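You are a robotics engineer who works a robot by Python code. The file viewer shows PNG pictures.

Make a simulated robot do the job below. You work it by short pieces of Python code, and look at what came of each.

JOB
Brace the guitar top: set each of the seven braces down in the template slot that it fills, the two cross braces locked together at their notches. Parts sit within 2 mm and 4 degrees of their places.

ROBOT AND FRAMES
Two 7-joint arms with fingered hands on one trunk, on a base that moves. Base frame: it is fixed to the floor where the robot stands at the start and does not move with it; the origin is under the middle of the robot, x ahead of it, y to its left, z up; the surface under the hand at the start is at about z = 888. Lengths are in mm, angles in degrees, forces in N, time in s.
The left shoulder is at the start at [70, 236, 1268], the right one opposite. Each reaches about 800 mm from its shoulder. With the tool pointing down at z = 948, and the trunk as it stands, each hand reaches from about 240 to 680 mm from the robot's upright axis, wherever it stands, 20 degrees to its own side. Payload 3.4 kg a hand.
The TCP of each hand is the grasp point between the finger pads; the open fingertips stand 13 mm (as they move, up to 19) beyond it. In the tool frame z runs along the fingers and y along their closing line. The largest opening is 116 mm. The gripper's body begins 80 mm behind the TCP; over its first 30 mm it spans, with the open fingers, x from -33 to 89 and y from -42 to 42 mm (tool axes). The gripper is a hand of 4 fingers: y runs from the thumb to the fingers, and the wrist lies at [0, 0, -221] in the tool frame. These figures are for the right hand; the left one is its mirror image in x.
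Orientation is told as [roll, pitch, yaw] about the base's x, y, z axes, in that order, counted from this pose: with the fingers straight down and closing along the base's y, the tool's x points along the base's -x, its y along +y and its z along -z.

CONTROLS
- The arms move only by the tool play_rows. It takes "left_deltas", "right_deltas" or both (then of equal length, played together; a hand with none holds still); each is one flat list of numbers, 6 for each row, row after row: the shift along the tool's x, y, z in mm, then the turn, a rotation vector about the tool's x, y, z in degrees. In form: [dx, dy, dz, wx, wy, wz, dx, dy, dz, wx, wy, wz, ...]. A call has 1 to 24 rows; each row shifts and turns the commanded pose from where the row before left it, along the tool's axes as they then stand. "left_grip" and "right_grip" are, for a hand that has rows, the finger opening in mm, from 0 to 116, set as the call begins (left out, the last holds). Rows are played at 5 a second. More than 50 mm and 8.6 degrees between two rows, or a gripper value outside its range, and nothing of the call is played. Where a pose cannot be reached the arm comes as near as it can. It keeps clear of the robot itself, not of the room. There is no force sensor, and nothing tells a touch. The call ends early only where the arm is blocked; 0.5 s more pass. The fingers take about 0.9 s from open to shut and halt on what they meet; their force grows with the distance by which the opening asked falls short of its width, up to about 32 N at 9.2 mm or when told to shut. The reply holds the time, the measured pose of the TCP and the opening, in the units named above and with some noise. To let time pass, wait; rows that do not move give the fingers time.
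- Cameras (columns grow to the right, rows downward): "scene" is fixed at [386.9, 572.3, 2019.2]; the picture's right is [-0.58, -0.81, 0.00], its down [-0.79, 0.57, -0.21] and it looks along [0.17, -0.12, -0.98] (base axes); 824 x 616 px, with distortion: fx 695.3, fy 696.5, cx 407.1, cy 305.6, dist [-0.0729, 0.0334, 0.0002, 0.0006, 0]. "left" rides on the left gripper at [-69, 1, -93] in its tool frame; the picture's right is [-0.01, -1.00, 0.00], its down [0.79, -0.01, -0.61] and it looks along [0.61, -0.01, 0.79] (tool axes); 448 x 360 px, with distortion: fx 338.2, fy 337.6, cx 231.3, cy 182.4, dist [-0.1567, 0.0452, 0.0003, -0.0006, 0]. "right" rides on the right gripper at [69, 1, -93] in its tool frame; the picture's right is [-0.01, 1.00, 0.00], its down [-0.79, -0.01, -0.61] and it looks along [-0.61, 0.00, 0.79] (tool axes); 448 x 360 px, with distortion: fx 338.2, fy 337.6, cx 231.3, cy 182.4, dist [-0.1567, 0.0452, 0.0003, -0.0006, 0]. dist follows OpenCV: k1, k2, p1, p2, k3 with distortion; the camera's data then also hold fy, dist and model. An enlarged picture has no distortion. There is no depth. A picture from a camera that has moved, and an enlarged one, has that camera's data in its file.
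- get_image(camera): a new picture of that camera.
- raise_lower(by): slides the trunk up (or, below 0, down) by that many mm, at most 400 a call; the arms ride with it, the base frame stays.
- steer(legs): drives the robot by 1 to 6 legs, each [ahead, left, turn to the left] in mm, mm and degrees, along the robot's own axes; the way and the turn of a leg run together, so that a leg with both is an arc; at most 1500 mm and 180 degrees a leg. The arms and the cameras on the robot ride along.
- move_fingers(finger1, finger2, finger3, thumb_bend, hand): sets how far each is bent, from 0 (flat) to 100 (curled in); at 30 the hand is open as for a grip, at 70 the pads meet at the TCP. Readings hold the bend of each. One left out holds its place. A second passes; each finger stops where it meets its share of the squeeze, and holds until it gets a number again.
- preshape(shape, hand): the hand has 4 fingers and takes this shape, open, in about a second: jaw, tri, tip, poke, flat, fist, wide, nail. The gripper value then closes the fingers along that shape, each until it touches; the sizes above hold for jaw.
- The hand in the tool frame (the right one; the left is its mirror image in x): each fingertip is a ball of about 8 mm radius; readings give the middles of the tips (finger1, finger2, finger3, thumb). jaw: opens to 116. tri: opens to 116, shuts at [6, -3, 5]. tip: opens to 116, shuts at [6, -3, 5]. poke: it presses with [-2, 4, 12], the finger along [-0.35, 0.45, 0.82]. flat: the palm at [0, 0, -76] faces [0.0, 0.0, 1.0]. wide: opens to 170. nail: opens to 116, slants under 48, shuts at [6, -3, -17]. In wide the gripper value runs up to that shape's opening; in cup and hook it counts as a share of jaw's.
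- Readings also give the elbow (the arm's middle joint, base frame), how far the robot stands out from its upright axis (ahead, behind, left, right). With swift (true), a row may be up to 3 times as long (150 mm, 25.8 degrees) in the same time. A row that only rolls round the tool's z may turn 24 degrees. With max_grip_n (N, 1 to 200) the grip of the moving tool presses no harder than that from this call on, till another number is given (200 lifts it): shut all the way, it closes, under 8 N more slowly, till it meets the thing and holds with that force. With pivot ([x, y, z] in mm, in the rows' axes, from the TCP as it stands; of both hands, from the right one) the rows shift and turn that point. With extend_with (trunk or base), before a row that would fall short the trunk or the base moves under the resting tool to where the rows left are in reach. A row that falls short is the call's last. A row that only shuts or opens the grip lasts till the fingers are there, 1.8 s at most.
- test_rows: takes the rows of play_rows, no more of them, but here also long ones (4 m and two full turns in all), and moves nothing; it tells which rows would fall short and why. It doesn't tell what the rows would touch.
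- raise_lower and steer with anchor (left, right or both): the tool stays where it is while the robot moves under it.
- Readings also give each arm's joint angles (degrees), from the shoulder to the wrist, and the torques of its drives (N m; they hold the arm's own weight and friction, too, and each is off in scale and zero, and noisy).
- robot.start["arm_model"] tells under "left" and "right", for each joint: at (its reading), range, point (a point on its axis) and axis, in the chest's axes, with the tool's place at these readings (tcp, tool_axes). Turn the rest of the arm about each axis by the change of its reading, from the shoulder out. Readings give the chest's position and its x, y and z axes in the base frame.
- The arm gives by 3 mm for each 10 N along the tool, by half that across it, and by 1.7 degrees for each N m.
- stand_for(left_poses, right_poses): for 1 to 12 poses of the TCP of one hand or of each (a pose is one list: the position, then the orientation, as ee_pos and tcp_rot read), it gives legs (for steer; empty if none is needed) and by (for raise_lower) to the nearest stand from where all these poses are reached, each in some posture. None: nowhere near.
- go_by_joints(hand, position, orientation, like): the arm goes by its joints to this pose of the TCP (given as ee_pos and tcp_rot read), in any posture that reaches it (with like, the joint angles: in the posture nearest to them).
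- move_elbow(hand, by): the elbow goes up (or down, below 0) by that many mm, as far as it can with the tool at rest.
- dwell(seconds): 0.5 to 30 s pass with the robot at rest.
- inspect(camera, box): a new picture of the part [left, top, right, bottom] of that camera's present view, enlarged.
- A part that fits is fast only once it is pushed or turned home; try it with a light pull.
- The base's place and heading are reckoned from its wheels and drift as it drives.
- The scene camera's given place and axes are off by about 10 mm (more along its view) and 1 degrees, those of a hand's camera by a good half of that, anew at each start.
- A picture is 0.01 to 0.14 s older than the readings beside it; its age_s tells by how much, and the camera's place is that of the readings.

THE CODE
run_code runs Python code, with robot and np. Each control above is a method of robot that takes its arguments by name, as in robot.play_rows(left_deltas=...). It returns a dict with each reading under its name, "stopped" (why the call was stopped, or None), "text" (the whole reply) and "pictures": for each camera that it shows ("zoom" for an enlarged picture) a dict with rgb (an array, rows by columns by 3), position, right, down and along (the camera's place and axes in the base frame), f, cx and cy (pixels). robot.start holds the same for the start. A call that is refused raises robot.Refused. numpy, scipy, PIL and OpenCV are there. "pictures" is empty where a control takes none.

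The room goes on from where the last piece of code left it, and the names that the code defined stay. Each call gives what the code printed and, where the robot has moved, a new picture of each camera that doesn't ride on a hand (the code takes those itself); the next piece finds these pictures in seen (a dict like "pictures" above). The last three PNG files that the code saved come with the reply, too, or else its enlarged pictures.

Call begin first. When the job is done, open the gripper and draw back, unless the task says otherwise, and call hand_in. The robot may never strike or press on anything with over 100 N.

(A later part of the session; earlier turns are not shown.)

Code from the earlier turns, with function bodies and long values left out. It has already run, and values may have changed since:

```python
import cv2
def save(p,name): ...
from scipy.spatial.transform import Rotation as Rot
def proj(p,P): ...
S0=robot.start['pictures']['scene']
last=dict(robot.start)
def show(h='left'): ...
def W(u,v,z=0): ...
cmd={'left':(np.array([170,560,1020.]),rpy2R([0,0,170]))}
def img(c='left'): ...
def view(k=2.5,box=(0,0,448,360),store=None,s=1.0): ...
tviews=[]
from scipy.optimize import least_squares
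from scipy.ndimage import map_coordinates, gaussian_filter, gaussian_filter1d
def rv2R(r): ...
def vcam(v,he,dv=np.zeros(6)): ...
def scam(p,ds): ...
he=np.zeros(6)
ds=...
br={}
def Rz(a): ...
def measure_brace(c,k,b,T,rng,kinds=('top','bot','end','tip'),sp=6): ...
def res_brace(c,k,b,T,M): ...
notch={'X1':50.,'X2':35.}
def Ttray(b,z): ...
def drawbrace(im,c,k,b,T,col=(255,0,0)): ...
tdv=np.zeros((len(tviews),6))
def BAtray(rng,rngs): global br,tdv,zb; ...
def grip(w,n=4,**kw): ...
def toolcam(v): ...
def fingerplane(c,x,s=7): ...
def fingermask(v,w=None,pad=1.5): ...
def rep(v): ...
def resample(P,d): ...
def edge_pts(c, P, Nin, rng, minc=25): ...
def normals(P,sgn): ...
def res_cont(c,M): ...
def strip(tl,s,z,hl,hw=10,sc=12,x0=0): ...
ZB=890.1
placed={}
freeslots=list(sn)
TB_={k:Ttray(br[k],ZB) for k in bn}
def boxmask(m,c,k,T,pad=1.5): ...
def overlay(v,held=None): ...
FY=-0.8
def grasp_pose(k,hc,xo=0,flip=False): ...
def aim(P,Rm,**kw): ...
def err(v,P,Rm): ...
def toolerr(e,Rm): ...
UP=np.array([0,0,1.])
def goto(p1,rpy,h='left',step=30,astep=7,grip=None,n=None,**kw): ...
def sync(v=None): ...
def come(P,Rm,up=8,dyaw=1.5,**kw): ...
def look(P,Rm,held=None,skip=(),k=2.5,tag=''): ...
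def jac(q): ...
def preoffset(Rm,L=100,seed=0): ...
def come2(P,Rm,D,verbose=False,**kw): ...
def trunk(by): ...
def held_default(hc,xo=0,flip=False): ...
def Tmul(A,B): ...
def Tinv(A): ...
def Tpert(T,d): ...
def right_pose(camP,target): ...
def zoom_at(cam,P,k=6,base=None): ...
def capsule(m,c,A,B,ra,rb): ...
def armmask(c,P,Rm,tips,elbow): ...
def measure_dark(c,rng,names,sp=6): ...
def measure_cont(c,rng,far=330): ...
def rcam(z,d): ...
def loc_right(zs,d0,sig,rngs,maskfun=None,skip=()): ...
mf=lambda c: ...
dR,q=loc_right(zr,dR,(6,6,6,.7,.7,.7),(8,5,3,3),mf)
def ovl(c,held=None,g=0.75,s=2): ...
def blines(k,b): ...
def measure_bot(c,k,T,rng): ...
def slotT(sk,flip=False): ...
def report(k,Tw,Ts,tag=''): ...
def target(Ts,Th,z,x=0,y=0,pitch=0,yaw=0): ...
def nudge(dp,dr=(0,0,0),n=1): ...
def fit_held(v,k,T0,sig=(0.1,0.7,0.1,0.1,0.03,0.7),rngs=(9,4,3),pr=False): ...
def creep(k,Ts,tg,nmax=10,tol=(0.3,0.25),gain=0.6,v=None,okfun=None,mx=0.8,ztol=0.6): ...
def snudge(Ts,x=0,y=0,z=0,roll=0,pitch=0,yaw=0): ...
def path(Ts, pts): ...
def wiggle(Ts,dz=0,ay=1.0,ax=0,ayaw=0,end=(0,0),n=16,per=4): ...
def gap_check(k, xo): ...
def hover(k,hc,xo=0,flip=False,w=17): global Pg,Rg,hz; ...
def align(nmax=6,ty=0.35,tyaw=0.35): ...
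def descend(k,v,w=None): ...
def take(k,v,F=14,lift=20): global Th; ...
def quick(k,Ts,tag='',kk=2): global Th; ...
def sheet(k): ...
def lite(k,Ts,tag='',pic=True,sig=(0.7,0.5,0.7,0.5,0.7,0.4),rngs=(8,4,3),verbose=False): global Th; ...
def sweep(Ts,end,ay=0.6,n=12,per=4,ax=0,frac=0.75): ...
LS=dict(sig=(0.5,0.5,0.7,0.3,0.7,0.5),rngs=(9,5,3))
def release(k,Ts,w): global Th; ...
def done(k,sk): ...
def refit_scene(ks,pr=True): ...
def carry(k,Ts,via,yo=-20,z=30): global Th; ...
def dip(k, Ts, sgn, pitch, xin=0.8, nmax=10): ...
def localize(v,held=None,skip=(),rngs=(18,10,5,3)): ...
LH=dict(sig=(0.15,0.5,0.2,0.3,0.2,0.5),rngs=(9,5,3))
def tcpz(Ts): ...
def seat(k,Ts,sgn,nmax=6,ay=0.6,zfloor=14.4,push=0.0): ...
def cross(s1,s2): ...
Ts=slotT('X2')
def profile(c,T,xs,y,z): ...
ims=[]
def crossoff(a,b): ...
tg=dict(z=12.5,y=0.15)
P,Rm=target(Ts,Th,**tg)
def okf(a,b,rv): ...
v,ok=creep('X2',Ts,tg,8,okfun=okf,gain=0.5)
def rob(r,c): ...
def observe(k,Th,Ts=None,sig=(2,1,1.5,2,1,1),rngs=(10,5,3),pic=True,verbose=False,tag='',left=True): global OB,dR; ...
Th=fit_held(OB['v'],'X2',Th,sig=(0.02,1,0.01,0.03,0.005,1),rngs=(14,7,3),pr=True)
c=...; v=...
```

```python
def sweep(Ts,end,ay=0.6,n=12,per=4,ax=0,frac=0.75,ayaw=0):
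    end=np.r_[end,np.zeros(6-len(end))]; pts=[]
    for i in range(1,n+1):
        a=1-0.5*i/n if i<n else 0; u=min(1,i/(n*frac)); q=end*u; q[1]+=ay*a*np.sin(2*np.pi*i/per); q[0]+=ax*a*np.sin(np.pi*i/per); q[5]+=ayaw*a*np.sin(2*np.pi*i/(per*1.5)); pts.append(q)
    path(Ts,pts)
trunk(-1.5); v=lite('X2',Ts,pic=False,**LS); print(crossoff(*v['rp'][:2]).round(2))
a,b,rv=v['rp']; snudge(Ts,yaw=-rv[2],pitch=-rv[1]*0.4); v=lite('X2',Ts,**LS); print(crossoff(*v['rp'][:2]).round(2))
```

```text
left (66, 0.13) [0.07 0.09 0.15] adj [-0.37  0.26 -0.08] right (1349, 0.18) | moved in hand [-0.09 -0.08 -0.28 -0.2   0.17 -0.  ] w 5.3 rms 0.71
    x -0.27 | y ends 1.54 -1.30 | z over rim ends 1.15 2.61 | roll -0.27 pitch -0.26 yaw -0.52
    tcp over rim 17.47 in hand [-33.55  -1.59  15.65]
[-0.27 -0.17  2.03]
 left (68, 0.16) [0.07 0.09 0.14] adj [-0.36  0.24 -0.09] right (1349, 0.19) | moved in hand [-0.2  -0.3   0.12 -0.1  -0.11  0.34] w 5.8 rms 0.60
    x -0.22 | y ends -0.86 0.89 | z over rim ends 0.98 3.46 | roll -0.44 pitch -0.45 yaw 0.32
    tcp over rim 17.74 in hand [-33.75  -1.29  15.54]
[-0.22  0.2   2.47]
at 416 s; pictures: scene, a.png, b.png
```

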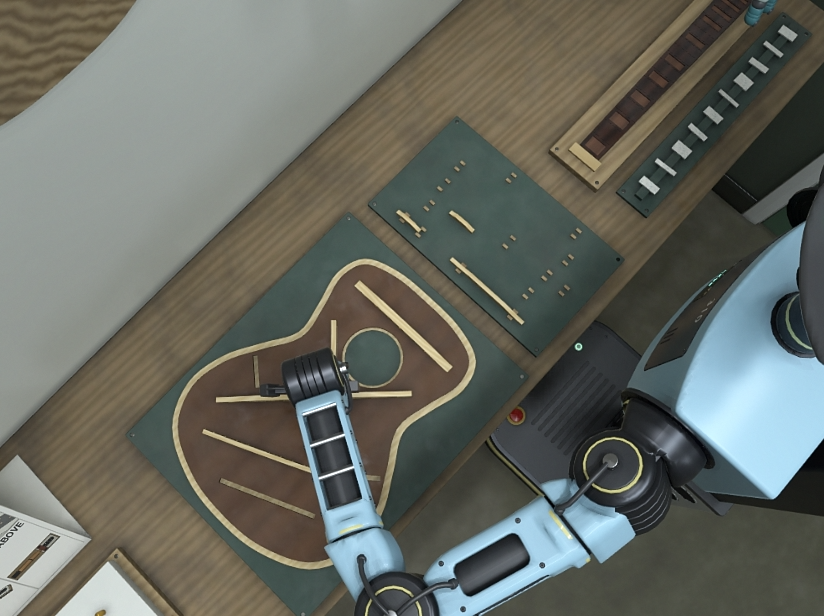

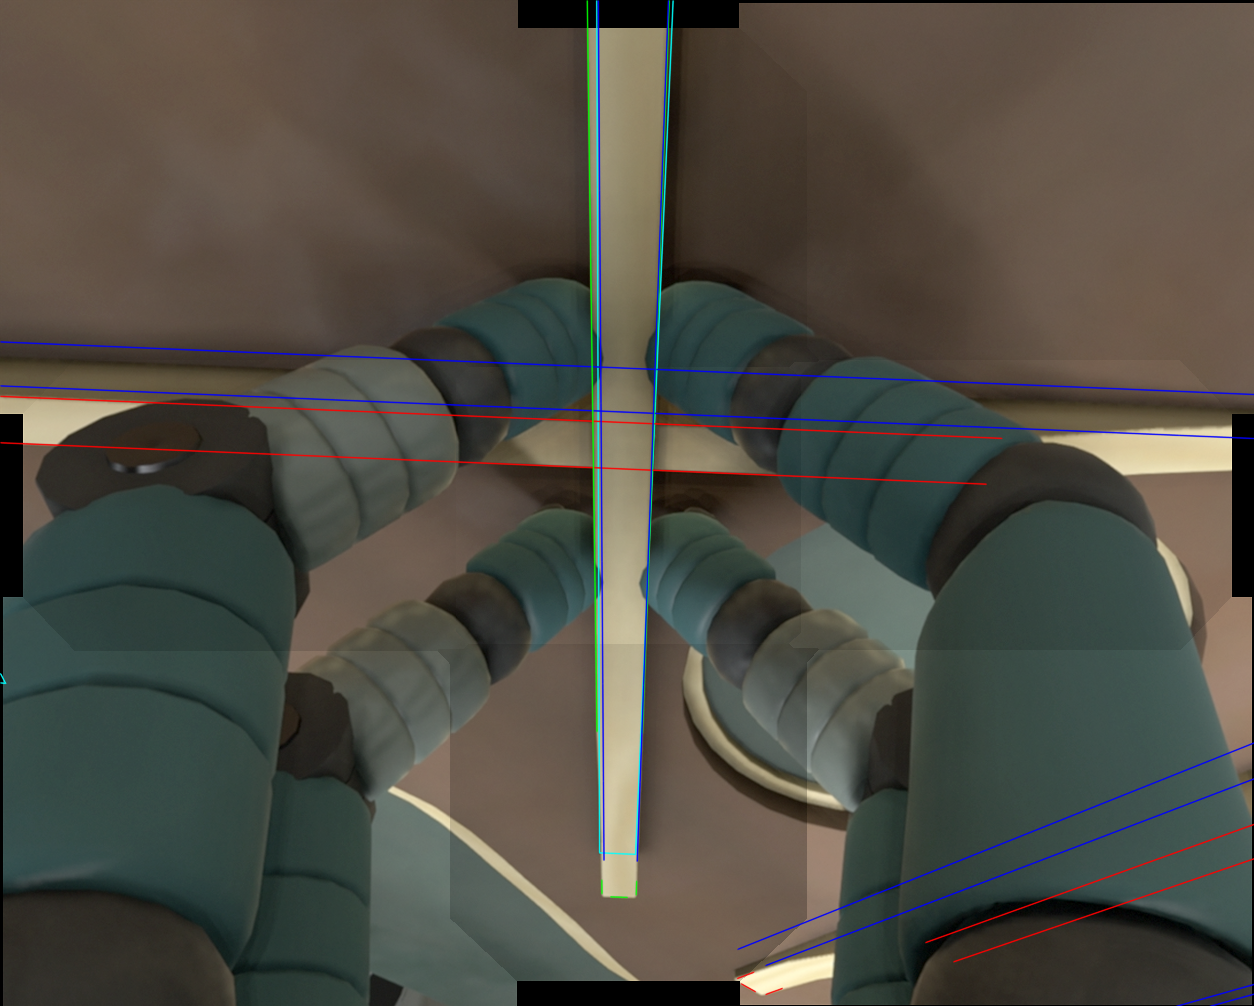

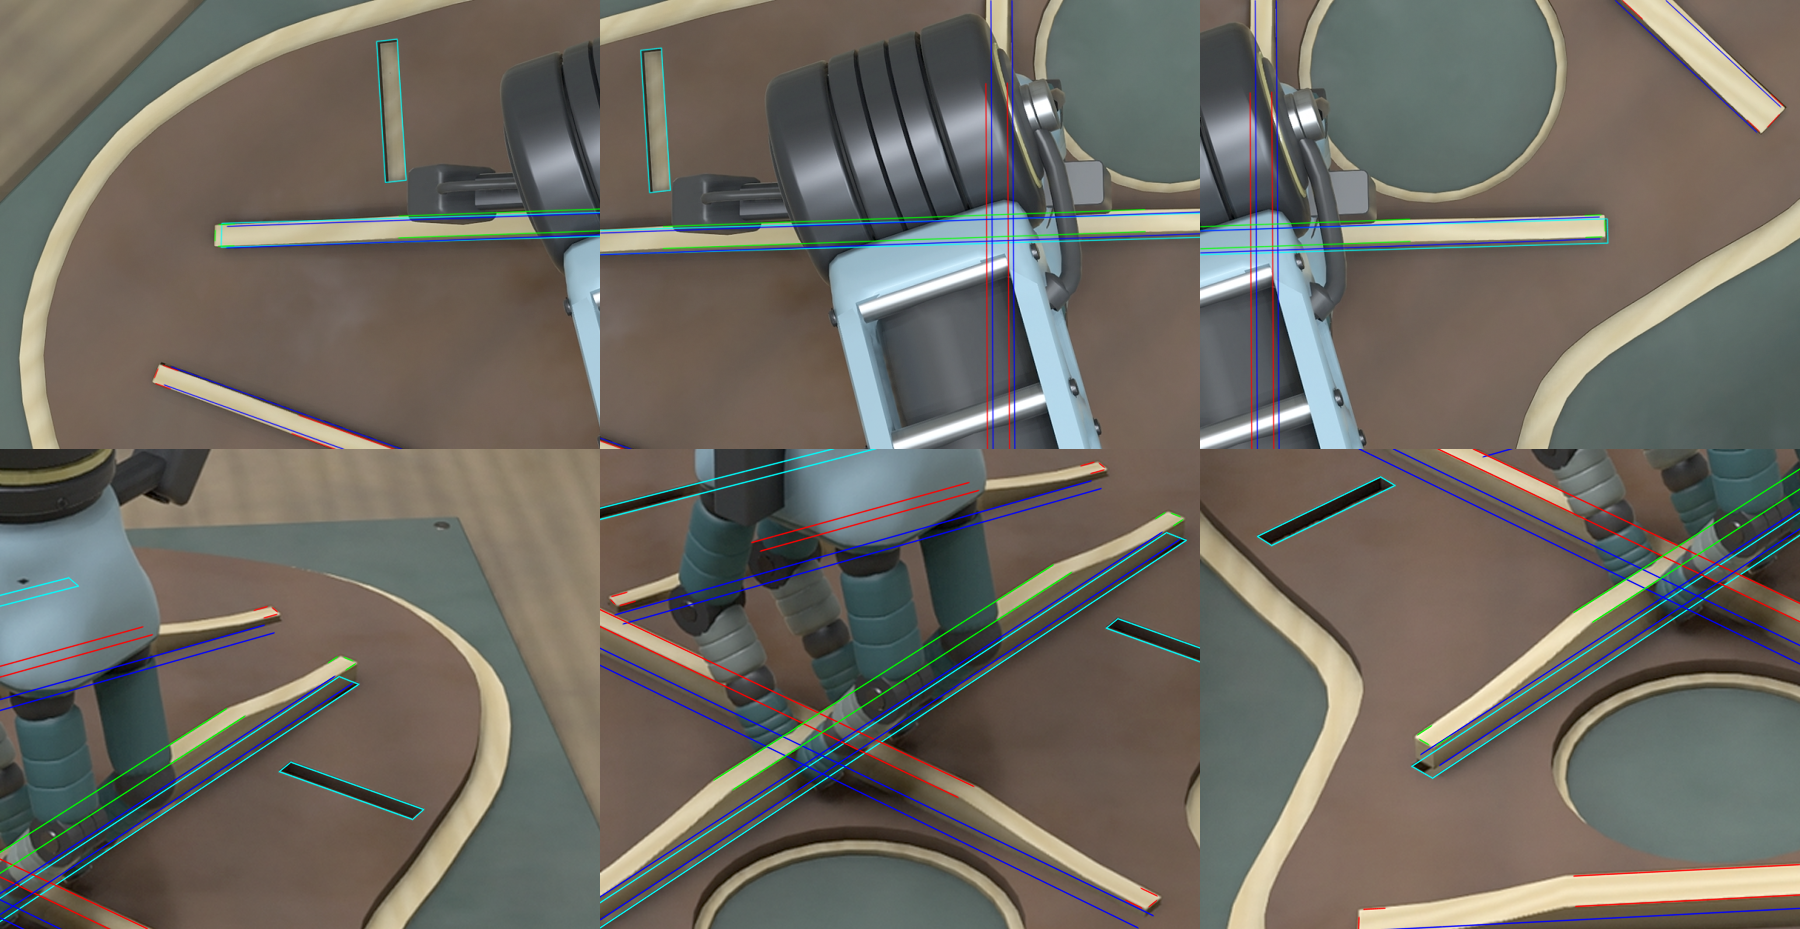

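```python
sweep(Ts,[0.25,-0.1,-2.1,0,0,-0.2],ay=0.25,ayaw=0.5,n=18,frac=0.5); v=lite('X2',Ts,**LS); print(crossoff(*v['rp'][:2]).round(2))
```

```text
left (60, 0.17) [0.07 0.12 0.18] adj [-0.25  0.12 -0.08] right (1341, 0.19) | moved in hand [-0.07  0.11  0.49  0.27  0.33 -0.09] w 6.5 rms 0.55
    x -0.16 | y ends -0.58 -0.27 | z over rim ends -0.22 -0.45 | roll -0.35 pitch 0.04 yaw 0.06
    tcp over rim 14.60 in hand [-33.82  -1.4   15.05]
[-0.16 -0.39 -0.36]
at 420 s; pictures: scene, a.png, b.png
```

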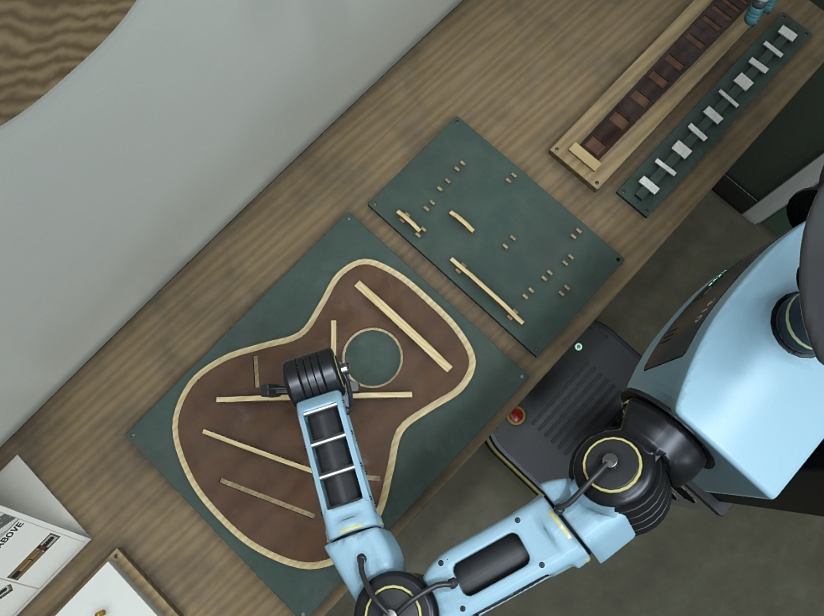

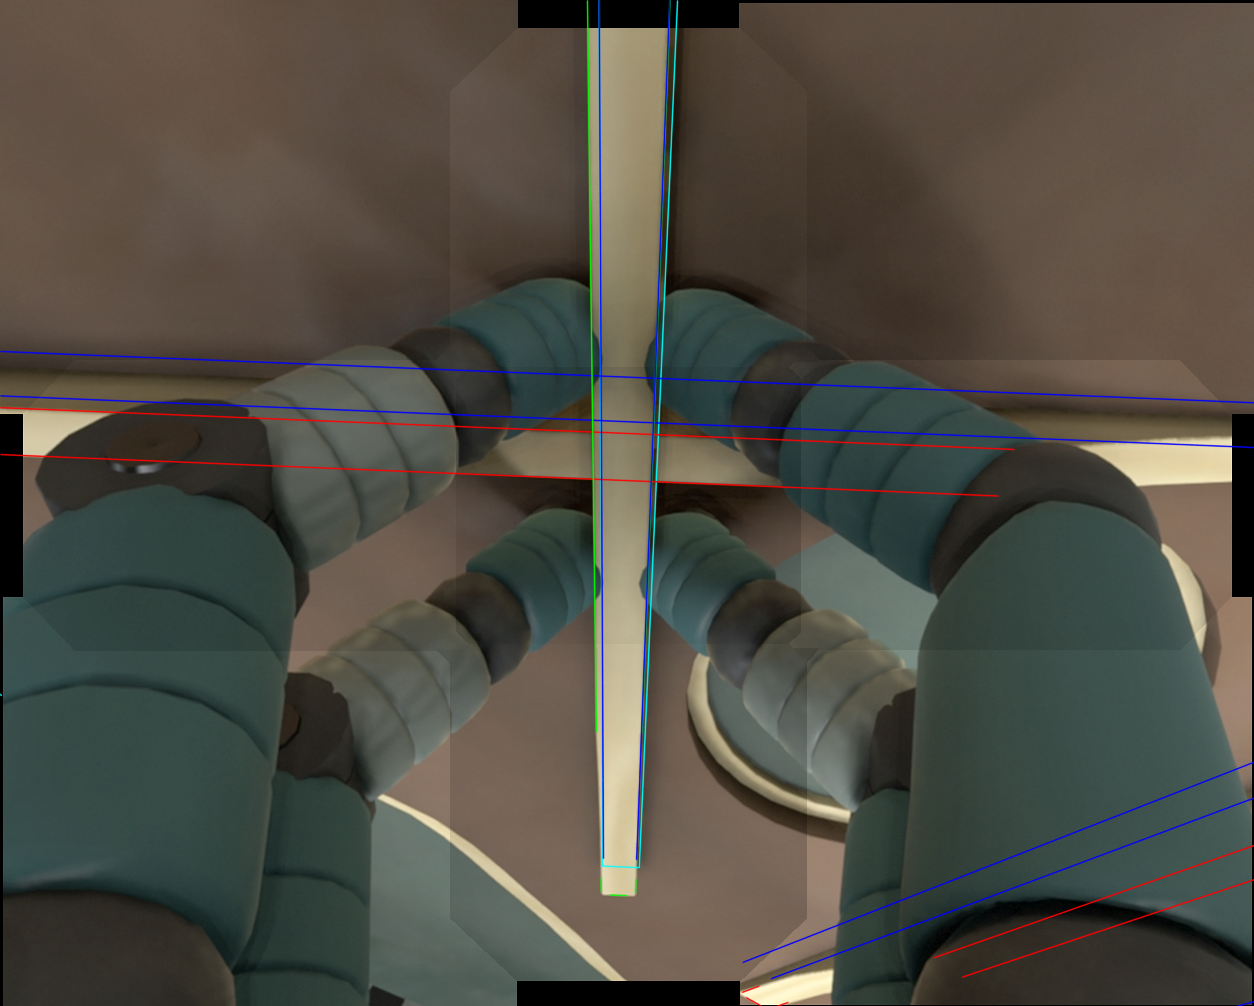

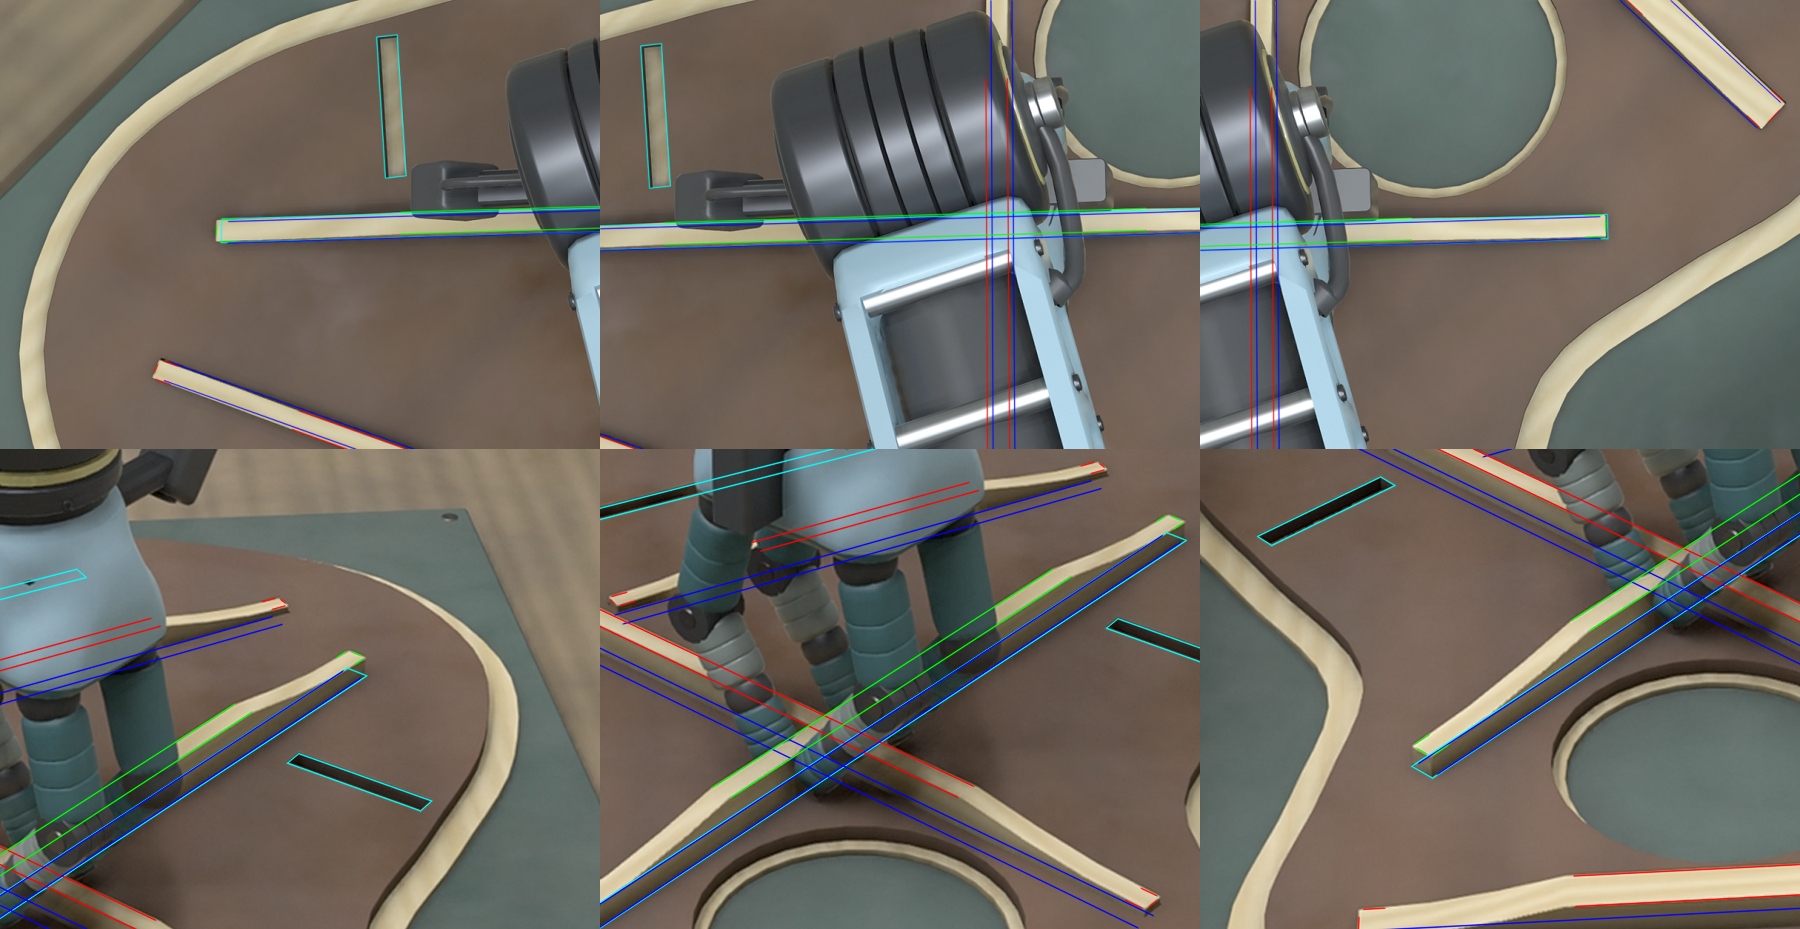

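```python
sweep(Ts,[0.15,0.5,-0.4,0,0,0],ay=0.4,ayaw=0.2,n=12,frac=0.5); v=lite('X2',Ts,**LS); print(crossoff(*v['rp'][:2]).round(2))
```

```text
left (61, 0.14) [0.07 0.1  0.14] adj [-0.34  0.11 -0.19] right (1337, 0.2) | moved in hand [ 0.12  0.21 -0.11  0.08 -0.13 -0.34] w 6.5 rms 0.54
    x -0.26 | y ends -0.11 0.37 | z over rim ends -1.10 0.40 | roll -0.32 pitch -0.27 yaw 0.09
    tcp over rim 14.81 in hand [-33.7   -1.61  15.16]
[-0.26  0.18 -0.2 ]
at 424 s; pictures: scene, a.png, b.png
```

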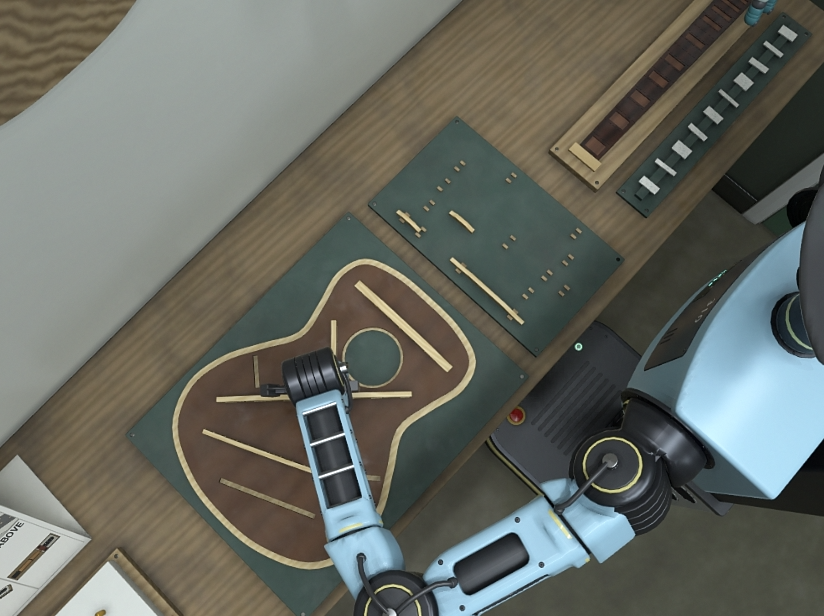

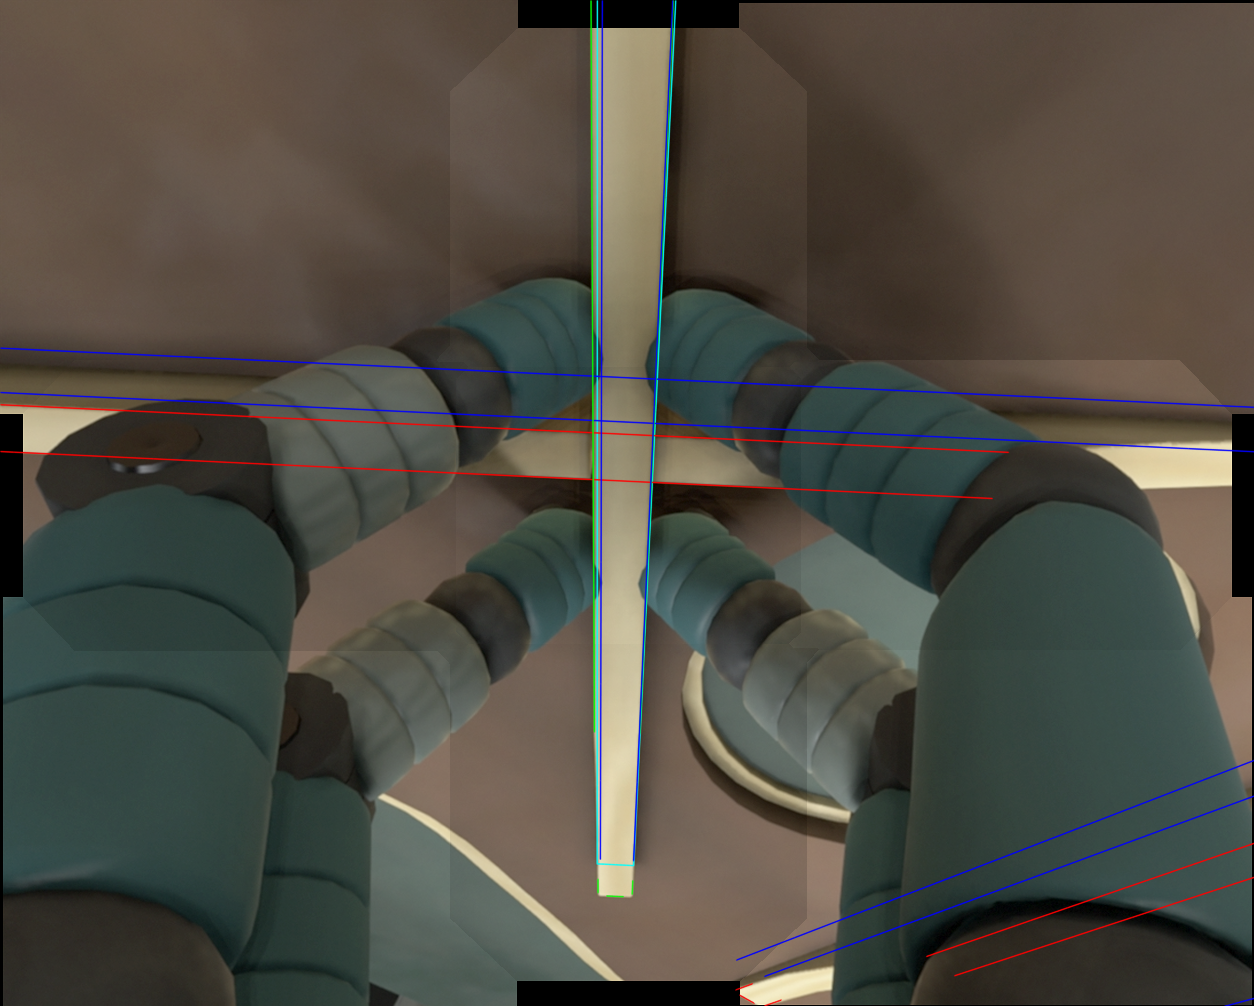

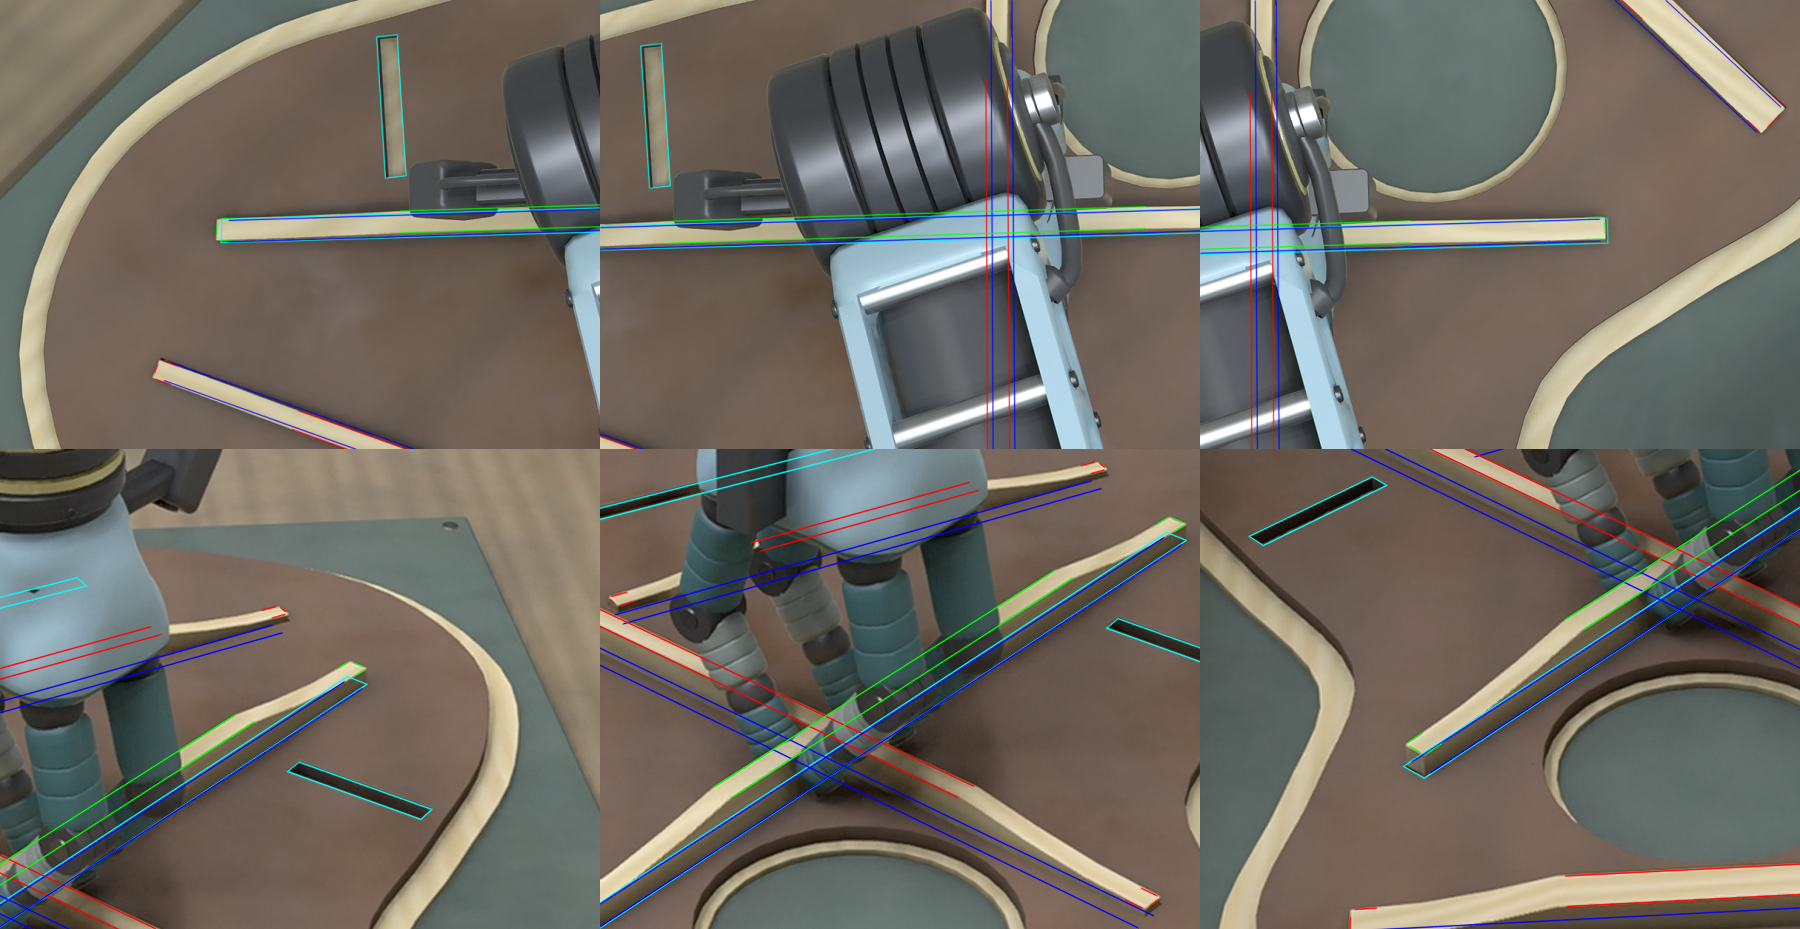

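```python
sweep(Ts,[0.1,-0.2,-0.7,0,0.35,-0.1],ay=0.3,ayaw=0.15,n=12,frac=0.6); v=lite('X2',Ts,pic=False,**LS); print(crossoff(*v['rp'][:2]).round(2))
a,b,rv=v['rp']
if a[2]<-0.3 and b[2]<-0.4: v=release('X2',Ts,12)
else: sheet('X2')
```

```text
left (61, 0.16) [0.07 0.1  0.15] adj [-0.28  0.12 -0.12] right (1334, 0.19) | moved in hand [-0.07 -0.03 -0.31 -0.01 -0.17  0.13] w 6.4 rms 0.50
    x -0.29 | y ends -0.56 0.33 | z over rim ends -0.52 -0.70 | roll -0.32 pitch 0.03 yaw 0.16
    tcp over rim 14.58 in hand [-33.76  -1.59  15.47]
[-0.29 -0.02 -0.63]
10.2
 left (65, 0.19) [0.06 0.1  0.15] adj [-0.24  0.03 -0.19] right (1322, 0.2) | moved in hand [ 0.2  -0.02  0.16  0.01  0.04  0.12] w 10.2 rms 0.54
   L [(('top', -1), 38, 0.02), (('tip', -1, 1), 3, -0.2), (('top', 1), 38, -0.18), (('end', 1), 3, 0.19), (('tip', 1, 1), 3, 0.09)]
    [(('top', -1), 3, 0.14), (('end', -1), 3, -0.36), (('tip', -1, -1), 3, -0.18), (('top', 1), 2, 0.23), (('tip', 1, -1), 3, 0.16)]
    [(('top', -1), 3, 0.13), (('top', 1), 3, 0.21)]
    [(('tip', -1, 1), 3, 0.13), (('top', 1), 1, 0.42), (('end', 1), 3, 0.06), (('tip', 1, 1), 3, -0.32)]
    [(('top', -1), 5, -0.22), (('end', -1), 3, 0.15), (('tip', -1, -1), 3, -0.39), (('top', 1), 9, -0.17), (('tip', 1, -1), 3, -0.31)]
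    [(('top', -1), 11, 0.11), (('end', -1), 3, -0.18), (('tip', -1, -1), 3, -0.07), (('top', 1), 16, 0.08), (('tip', 1, -1), 3, -0.04)]
    [(('top', -1), 6, -0.1), (('tip', -1, 1), 3, -0.13), (('top', 1), 7, -0.26), (('end', 1), 3, 0.64), (('tip', 1, 1), 3, -0.0)]
    x -0.08 | y ends -0.47 0.36 | z over rim ends -4.79 -4.96 | roll -0.01 pitch 0.03 yaw 0.15
    tcp over rim 14.55 in hand [-33.53  -1.75  19.69]
at 429 s; pictures: scene, a.png, b.png
```

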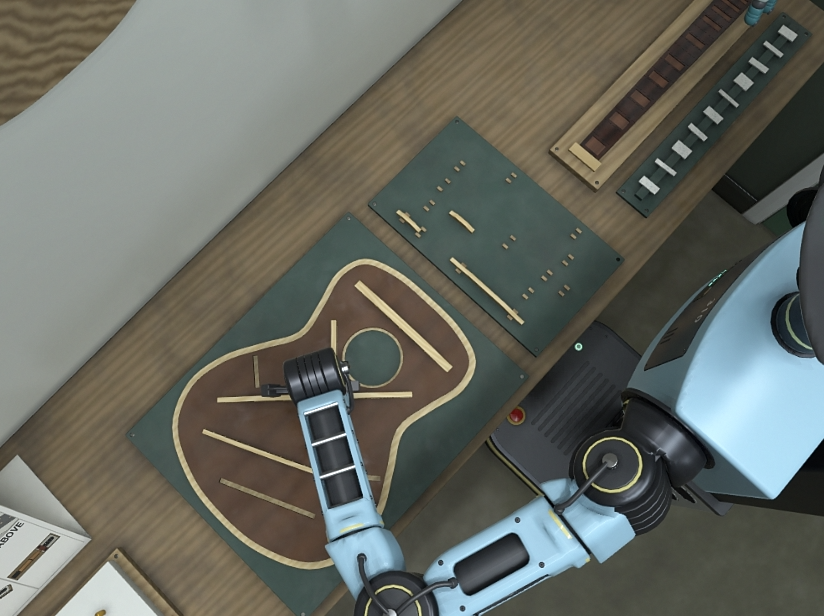

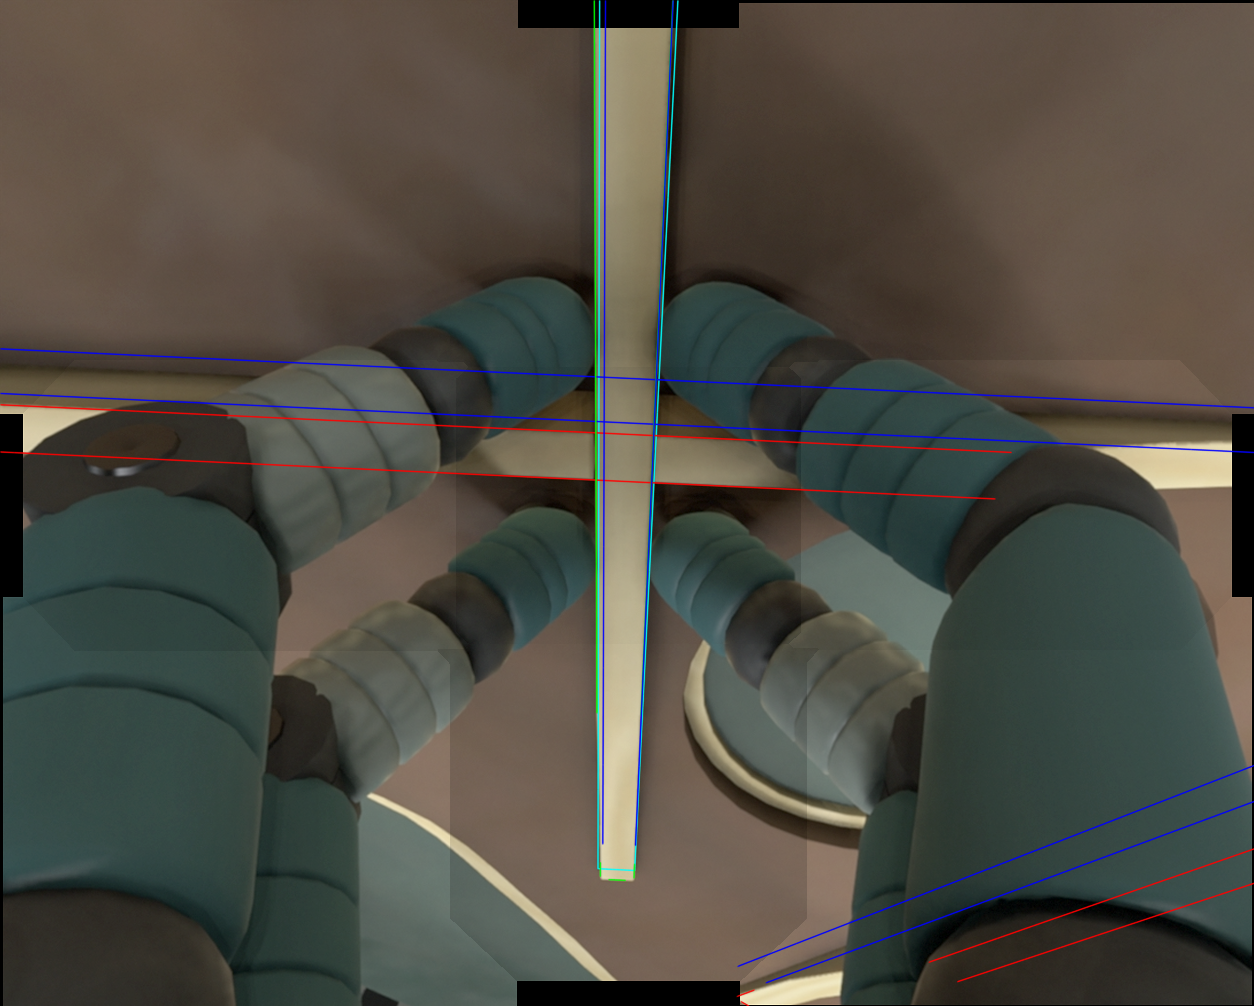

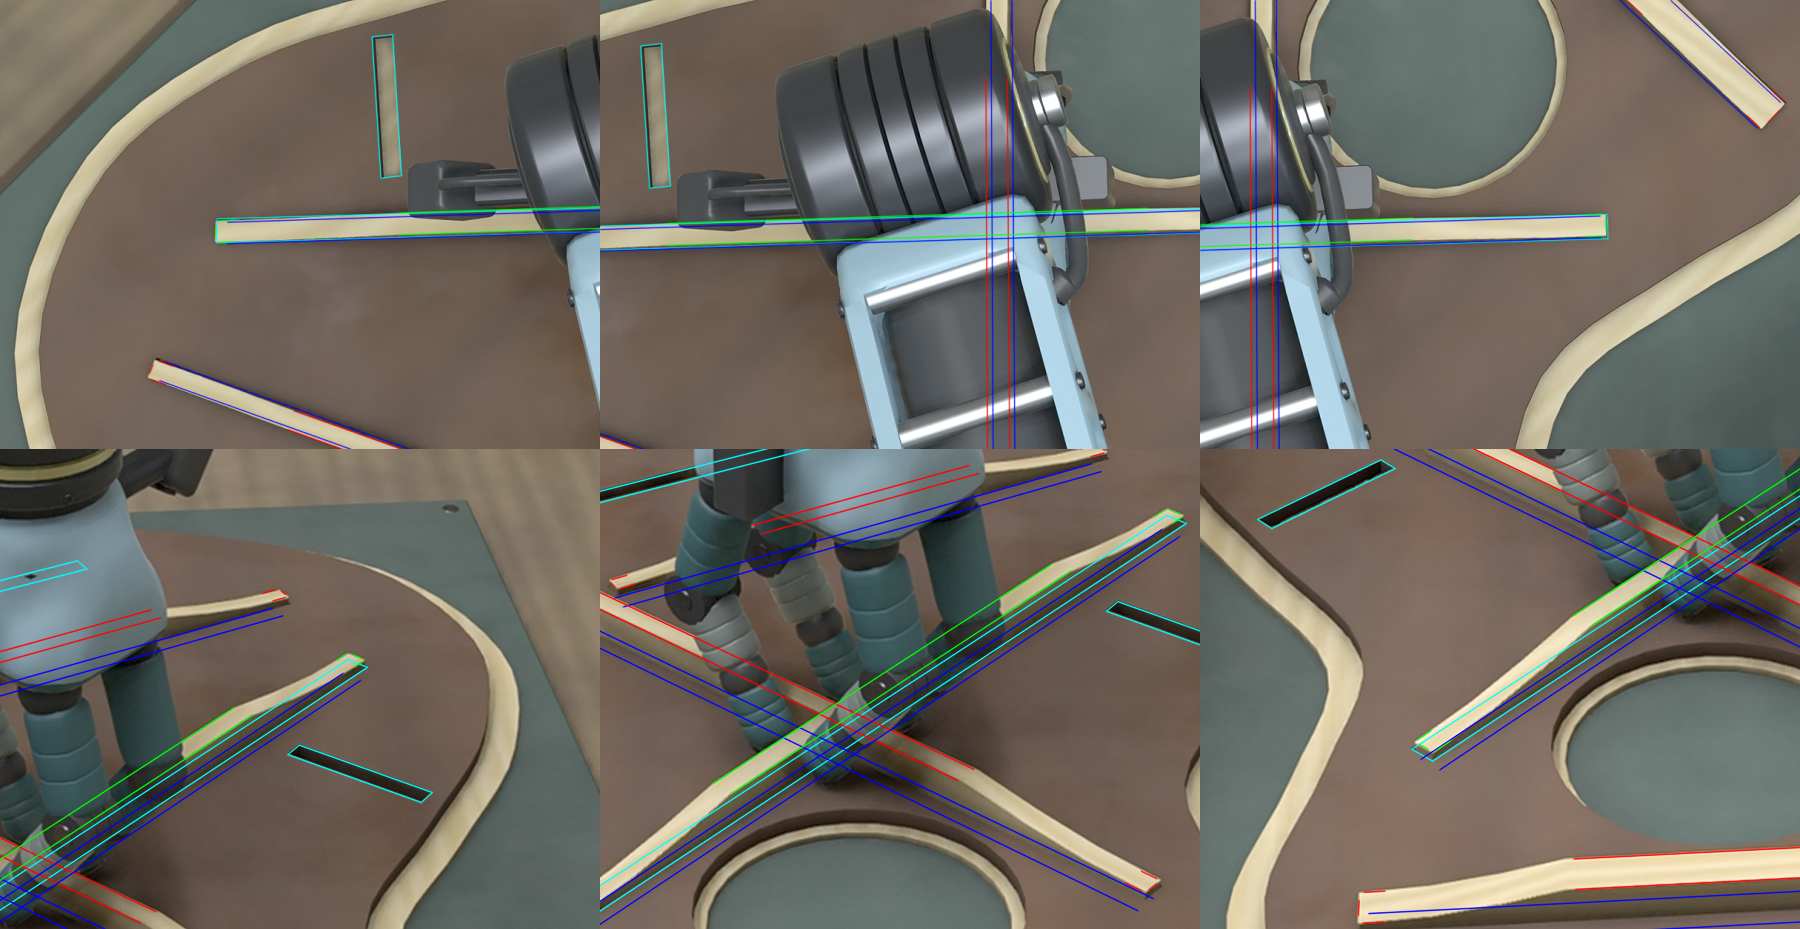

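```python
def keep(k,sk):
    Tr=Tmul(Tinv(Ts),OB['Tw']); rv=Rot.from_matrix(Tr[0]).as_rotvec(degrees=True); top=Tr[0]@[0,0,10]+Tr[1]
    TB_[k]=Tmul(Ts,(Rz(rv[2]),np.array([top[0],top[1],-5.0]))); freeslots.remove(sk); placed[k]=sk
keep('X2','X2'); grip(21,4); p,Rm=cmd['left']; goto(p+UP*16,Rm,step=4); grip(0,6)
def press(k,xo,flip,over=4.0,pre=True):
    T=TB_[k]; Rt_=T[0]@(np.diag([1.,-1,-1]) if flip else np.diag([-1.,1,-1])); P=T[1]+T[0]@[xo,0,br[k][5]+10.8]-Rt_@[0,FY,0]
    for i in range(4):
        v=look(P+UP*7,Rt_,k=2,tag='pre')
        if abs(v['e'][1])<0.6 and abs(v['e'][0])<1.5 and abs(v['e'][2])<1.5: break
        e=err(v,P+UP*7,Rt_); nudge(-0.8*e[:3],-0.7*e[3:],n=2)
    p,Rm=cmd['left']; goto(np.r_[p[:2],P[2]-over],Rm,step=1.2); v=view(k=2); localize(v); print('pressed: tcp over brace top %.2f (asked %.2f)'%(v['P'][2]-T[1][2]-br[k][5],10.8-over),last['left_gripper_width'],last['left_fingertips'],last['left_joint torques'])
    p,Rm=cmd['left']; goto(p+UP*14,Rm,step=3); sync(); return v
v=press('X2',notch['X2'],True); save(overlay(v),'a.png')
p,Rm=cmd['left']; goto(p+UP*45,Rm,step=15,grip=20); sync()
```

```text
pre err(tool) [ 1.01  0.47 -1.03 -1.18 -0.39 -0.96] (101, 0.13) dv [ 0.4   1.   -1.14  0.01  0.12  0.03] sd [0.06 0.06 0.17]
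pressed: tcp over brace top 10.78 (asked 6.80) 1.3 [[-19.1, 3.8, 3.0], [19.0, 3.2, 4.3], [18.7, -7.5, 4.3], [-19.4, -7.0, 3.2]] [3.66, 3.13, 2.71, 1.23, 0.19, -1.0, -0.02]
at 441 s; pictures: scene, a.png
```

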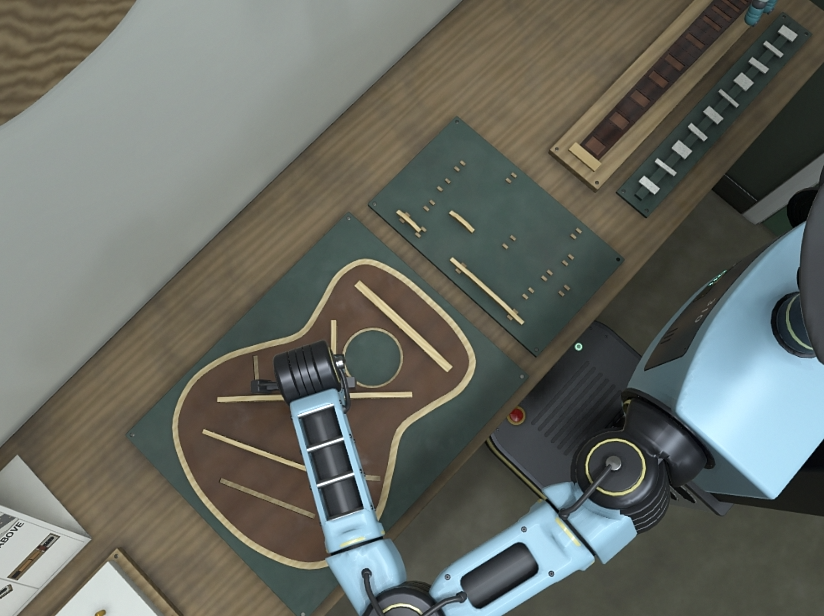

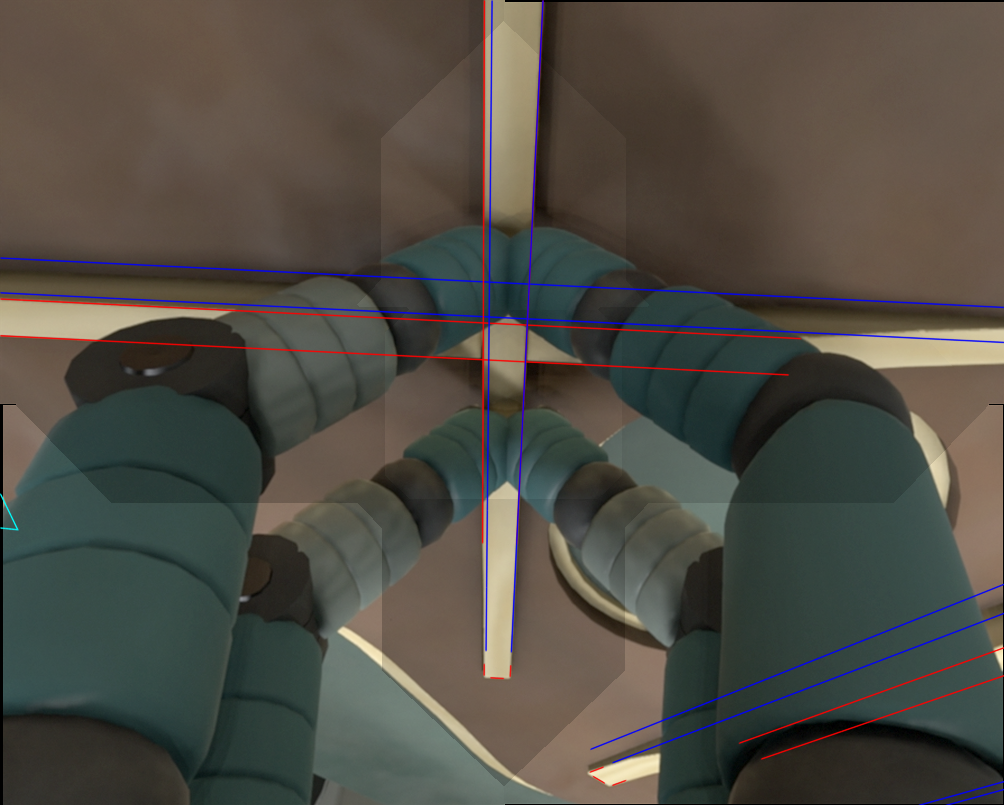

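```python
goto([560,450,985],[0,0,11],step=25); sync()
v=hover('TB',10.8,0,w=17); show()
refit_scene(['X2','X1'])
v=descend('TB',v,13)
if abs(v['e'][1])<0.8 and abs(v['e'][2])<0.6: v=take('TB',v)
else: save(overlay(v),'a.png')
```

```text
0 err(tool) [ 0.74  0.47  1.53 -0.47 -0.01  0.09] (61, 0.16) dv [-0.38 -0.17 -1.04  0.58  0.03  0.02] sd [0.32 0.09 0.21]
1 err(tool) [-0.2   0.68  0.45 -0.13  0.06  0.09] (63, 0.18) dv [-0.69  0.27 -0.82  0.26  0.02 -0.05] sd [0.34 0.11 0.23]
2 err(tool) [-0.4   0.69  0.32 -0.04  0.07  0.1 ] (63, 0.2) dv [-0.51  0.32 -0.69  0.17  0.02 -0.05] sd [0.32 0.1  0.22]
3 err(tool) [ 0.84  0.01  0.26 -0.41 -0.02  0.09] (62, 0.14) dv [-0.19 -0.06 -0.58  0.49  0.03 -0.05] sd [0.29 0.09 0.2 ]
4 err(tool) [ 0.51  0.06 -0.37 -0.05 -0.33  0.1 ] (63, 0.18) dv [-0.83  0.17 -0.36  0.54  0.06 -0.02] sd [0.34 0.1  0.22]
left [535.3, 319.2, 921.7] [-0.5, -0.3, 11.0] w 16.0 j [60.3, 39.7, -83.5, 121.3, -116.2, 90.2, -9.8] elbow [399.8, 596.3, 1153.2] t 454.4
X2 shift [-0.14  0.25 -0.13] 226 0.09200000000000001
    x -0.21 | y ends 0.14 0.25 | z over rim ends -5.00 -5.00 | roll 0.00 pitch 0.00 yaw 0.02
X1 shift [-0.07  0.16  0.07] 175 0.12
    x 0.23 | y ends -0.21 0.25 | z over rim ends -5.00 -5.00 | roll 0.00 pitch 0.00 yaw 0.08
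down err(tool) [ 1.58 -0.14  0.89  0.48 -0.23  0.1 ] (47, 0.12) dv [-2.56  0.01 -1.6  -0.01  0.03 -0.05] sd [0.37 0.07 0.24]
fix err(tool) [-0.36 -0.   -0.95  0.11  0.25  0.11] (47, 0.11) dv [-1.56 -1.12 -1.13 -0.01  0.04 -0.05] sd [0.39 0.07 0.25]
fix err(tool) [-0.13  0.79 -0.61  0.11  0.24  0.11] (47, 0.11) dv [-1.33 -0.54 -1.09 -0.01  0.05 -0.1 ] sd [0.4  0.07 0.26]
fix err(tool) [-0.56 -0.26  0.34 -0.03 -0.27 -0.29] (47, 0.13) dv [-1.05 -0.13 -0.89 -0.01  0.04  0.01] sd [0.37 0.07 0.24]
closed 4.5 [[-18.8, 8.8, 4.3], [19.2, 9.1, 3.8], [19.1, -8.1, 4.4], [-18.7, -8.9, 3.4]] [70.0, 70.0, 70.0, 68.0]
held d [-0.4  -0.09  1.2  -0.15 -0.56 -0.03] [(('top', -1), 13), (('end', -1), 3), (('tip', -1, -1), 3), (('top', 1), 13), (('tip', 1, -1), 3)] (35, 0.29)
4.5 [ 1.03 -0.63 13.46] [-776.0, 164.0]
at 466 s; pictures: scene, a.png
```

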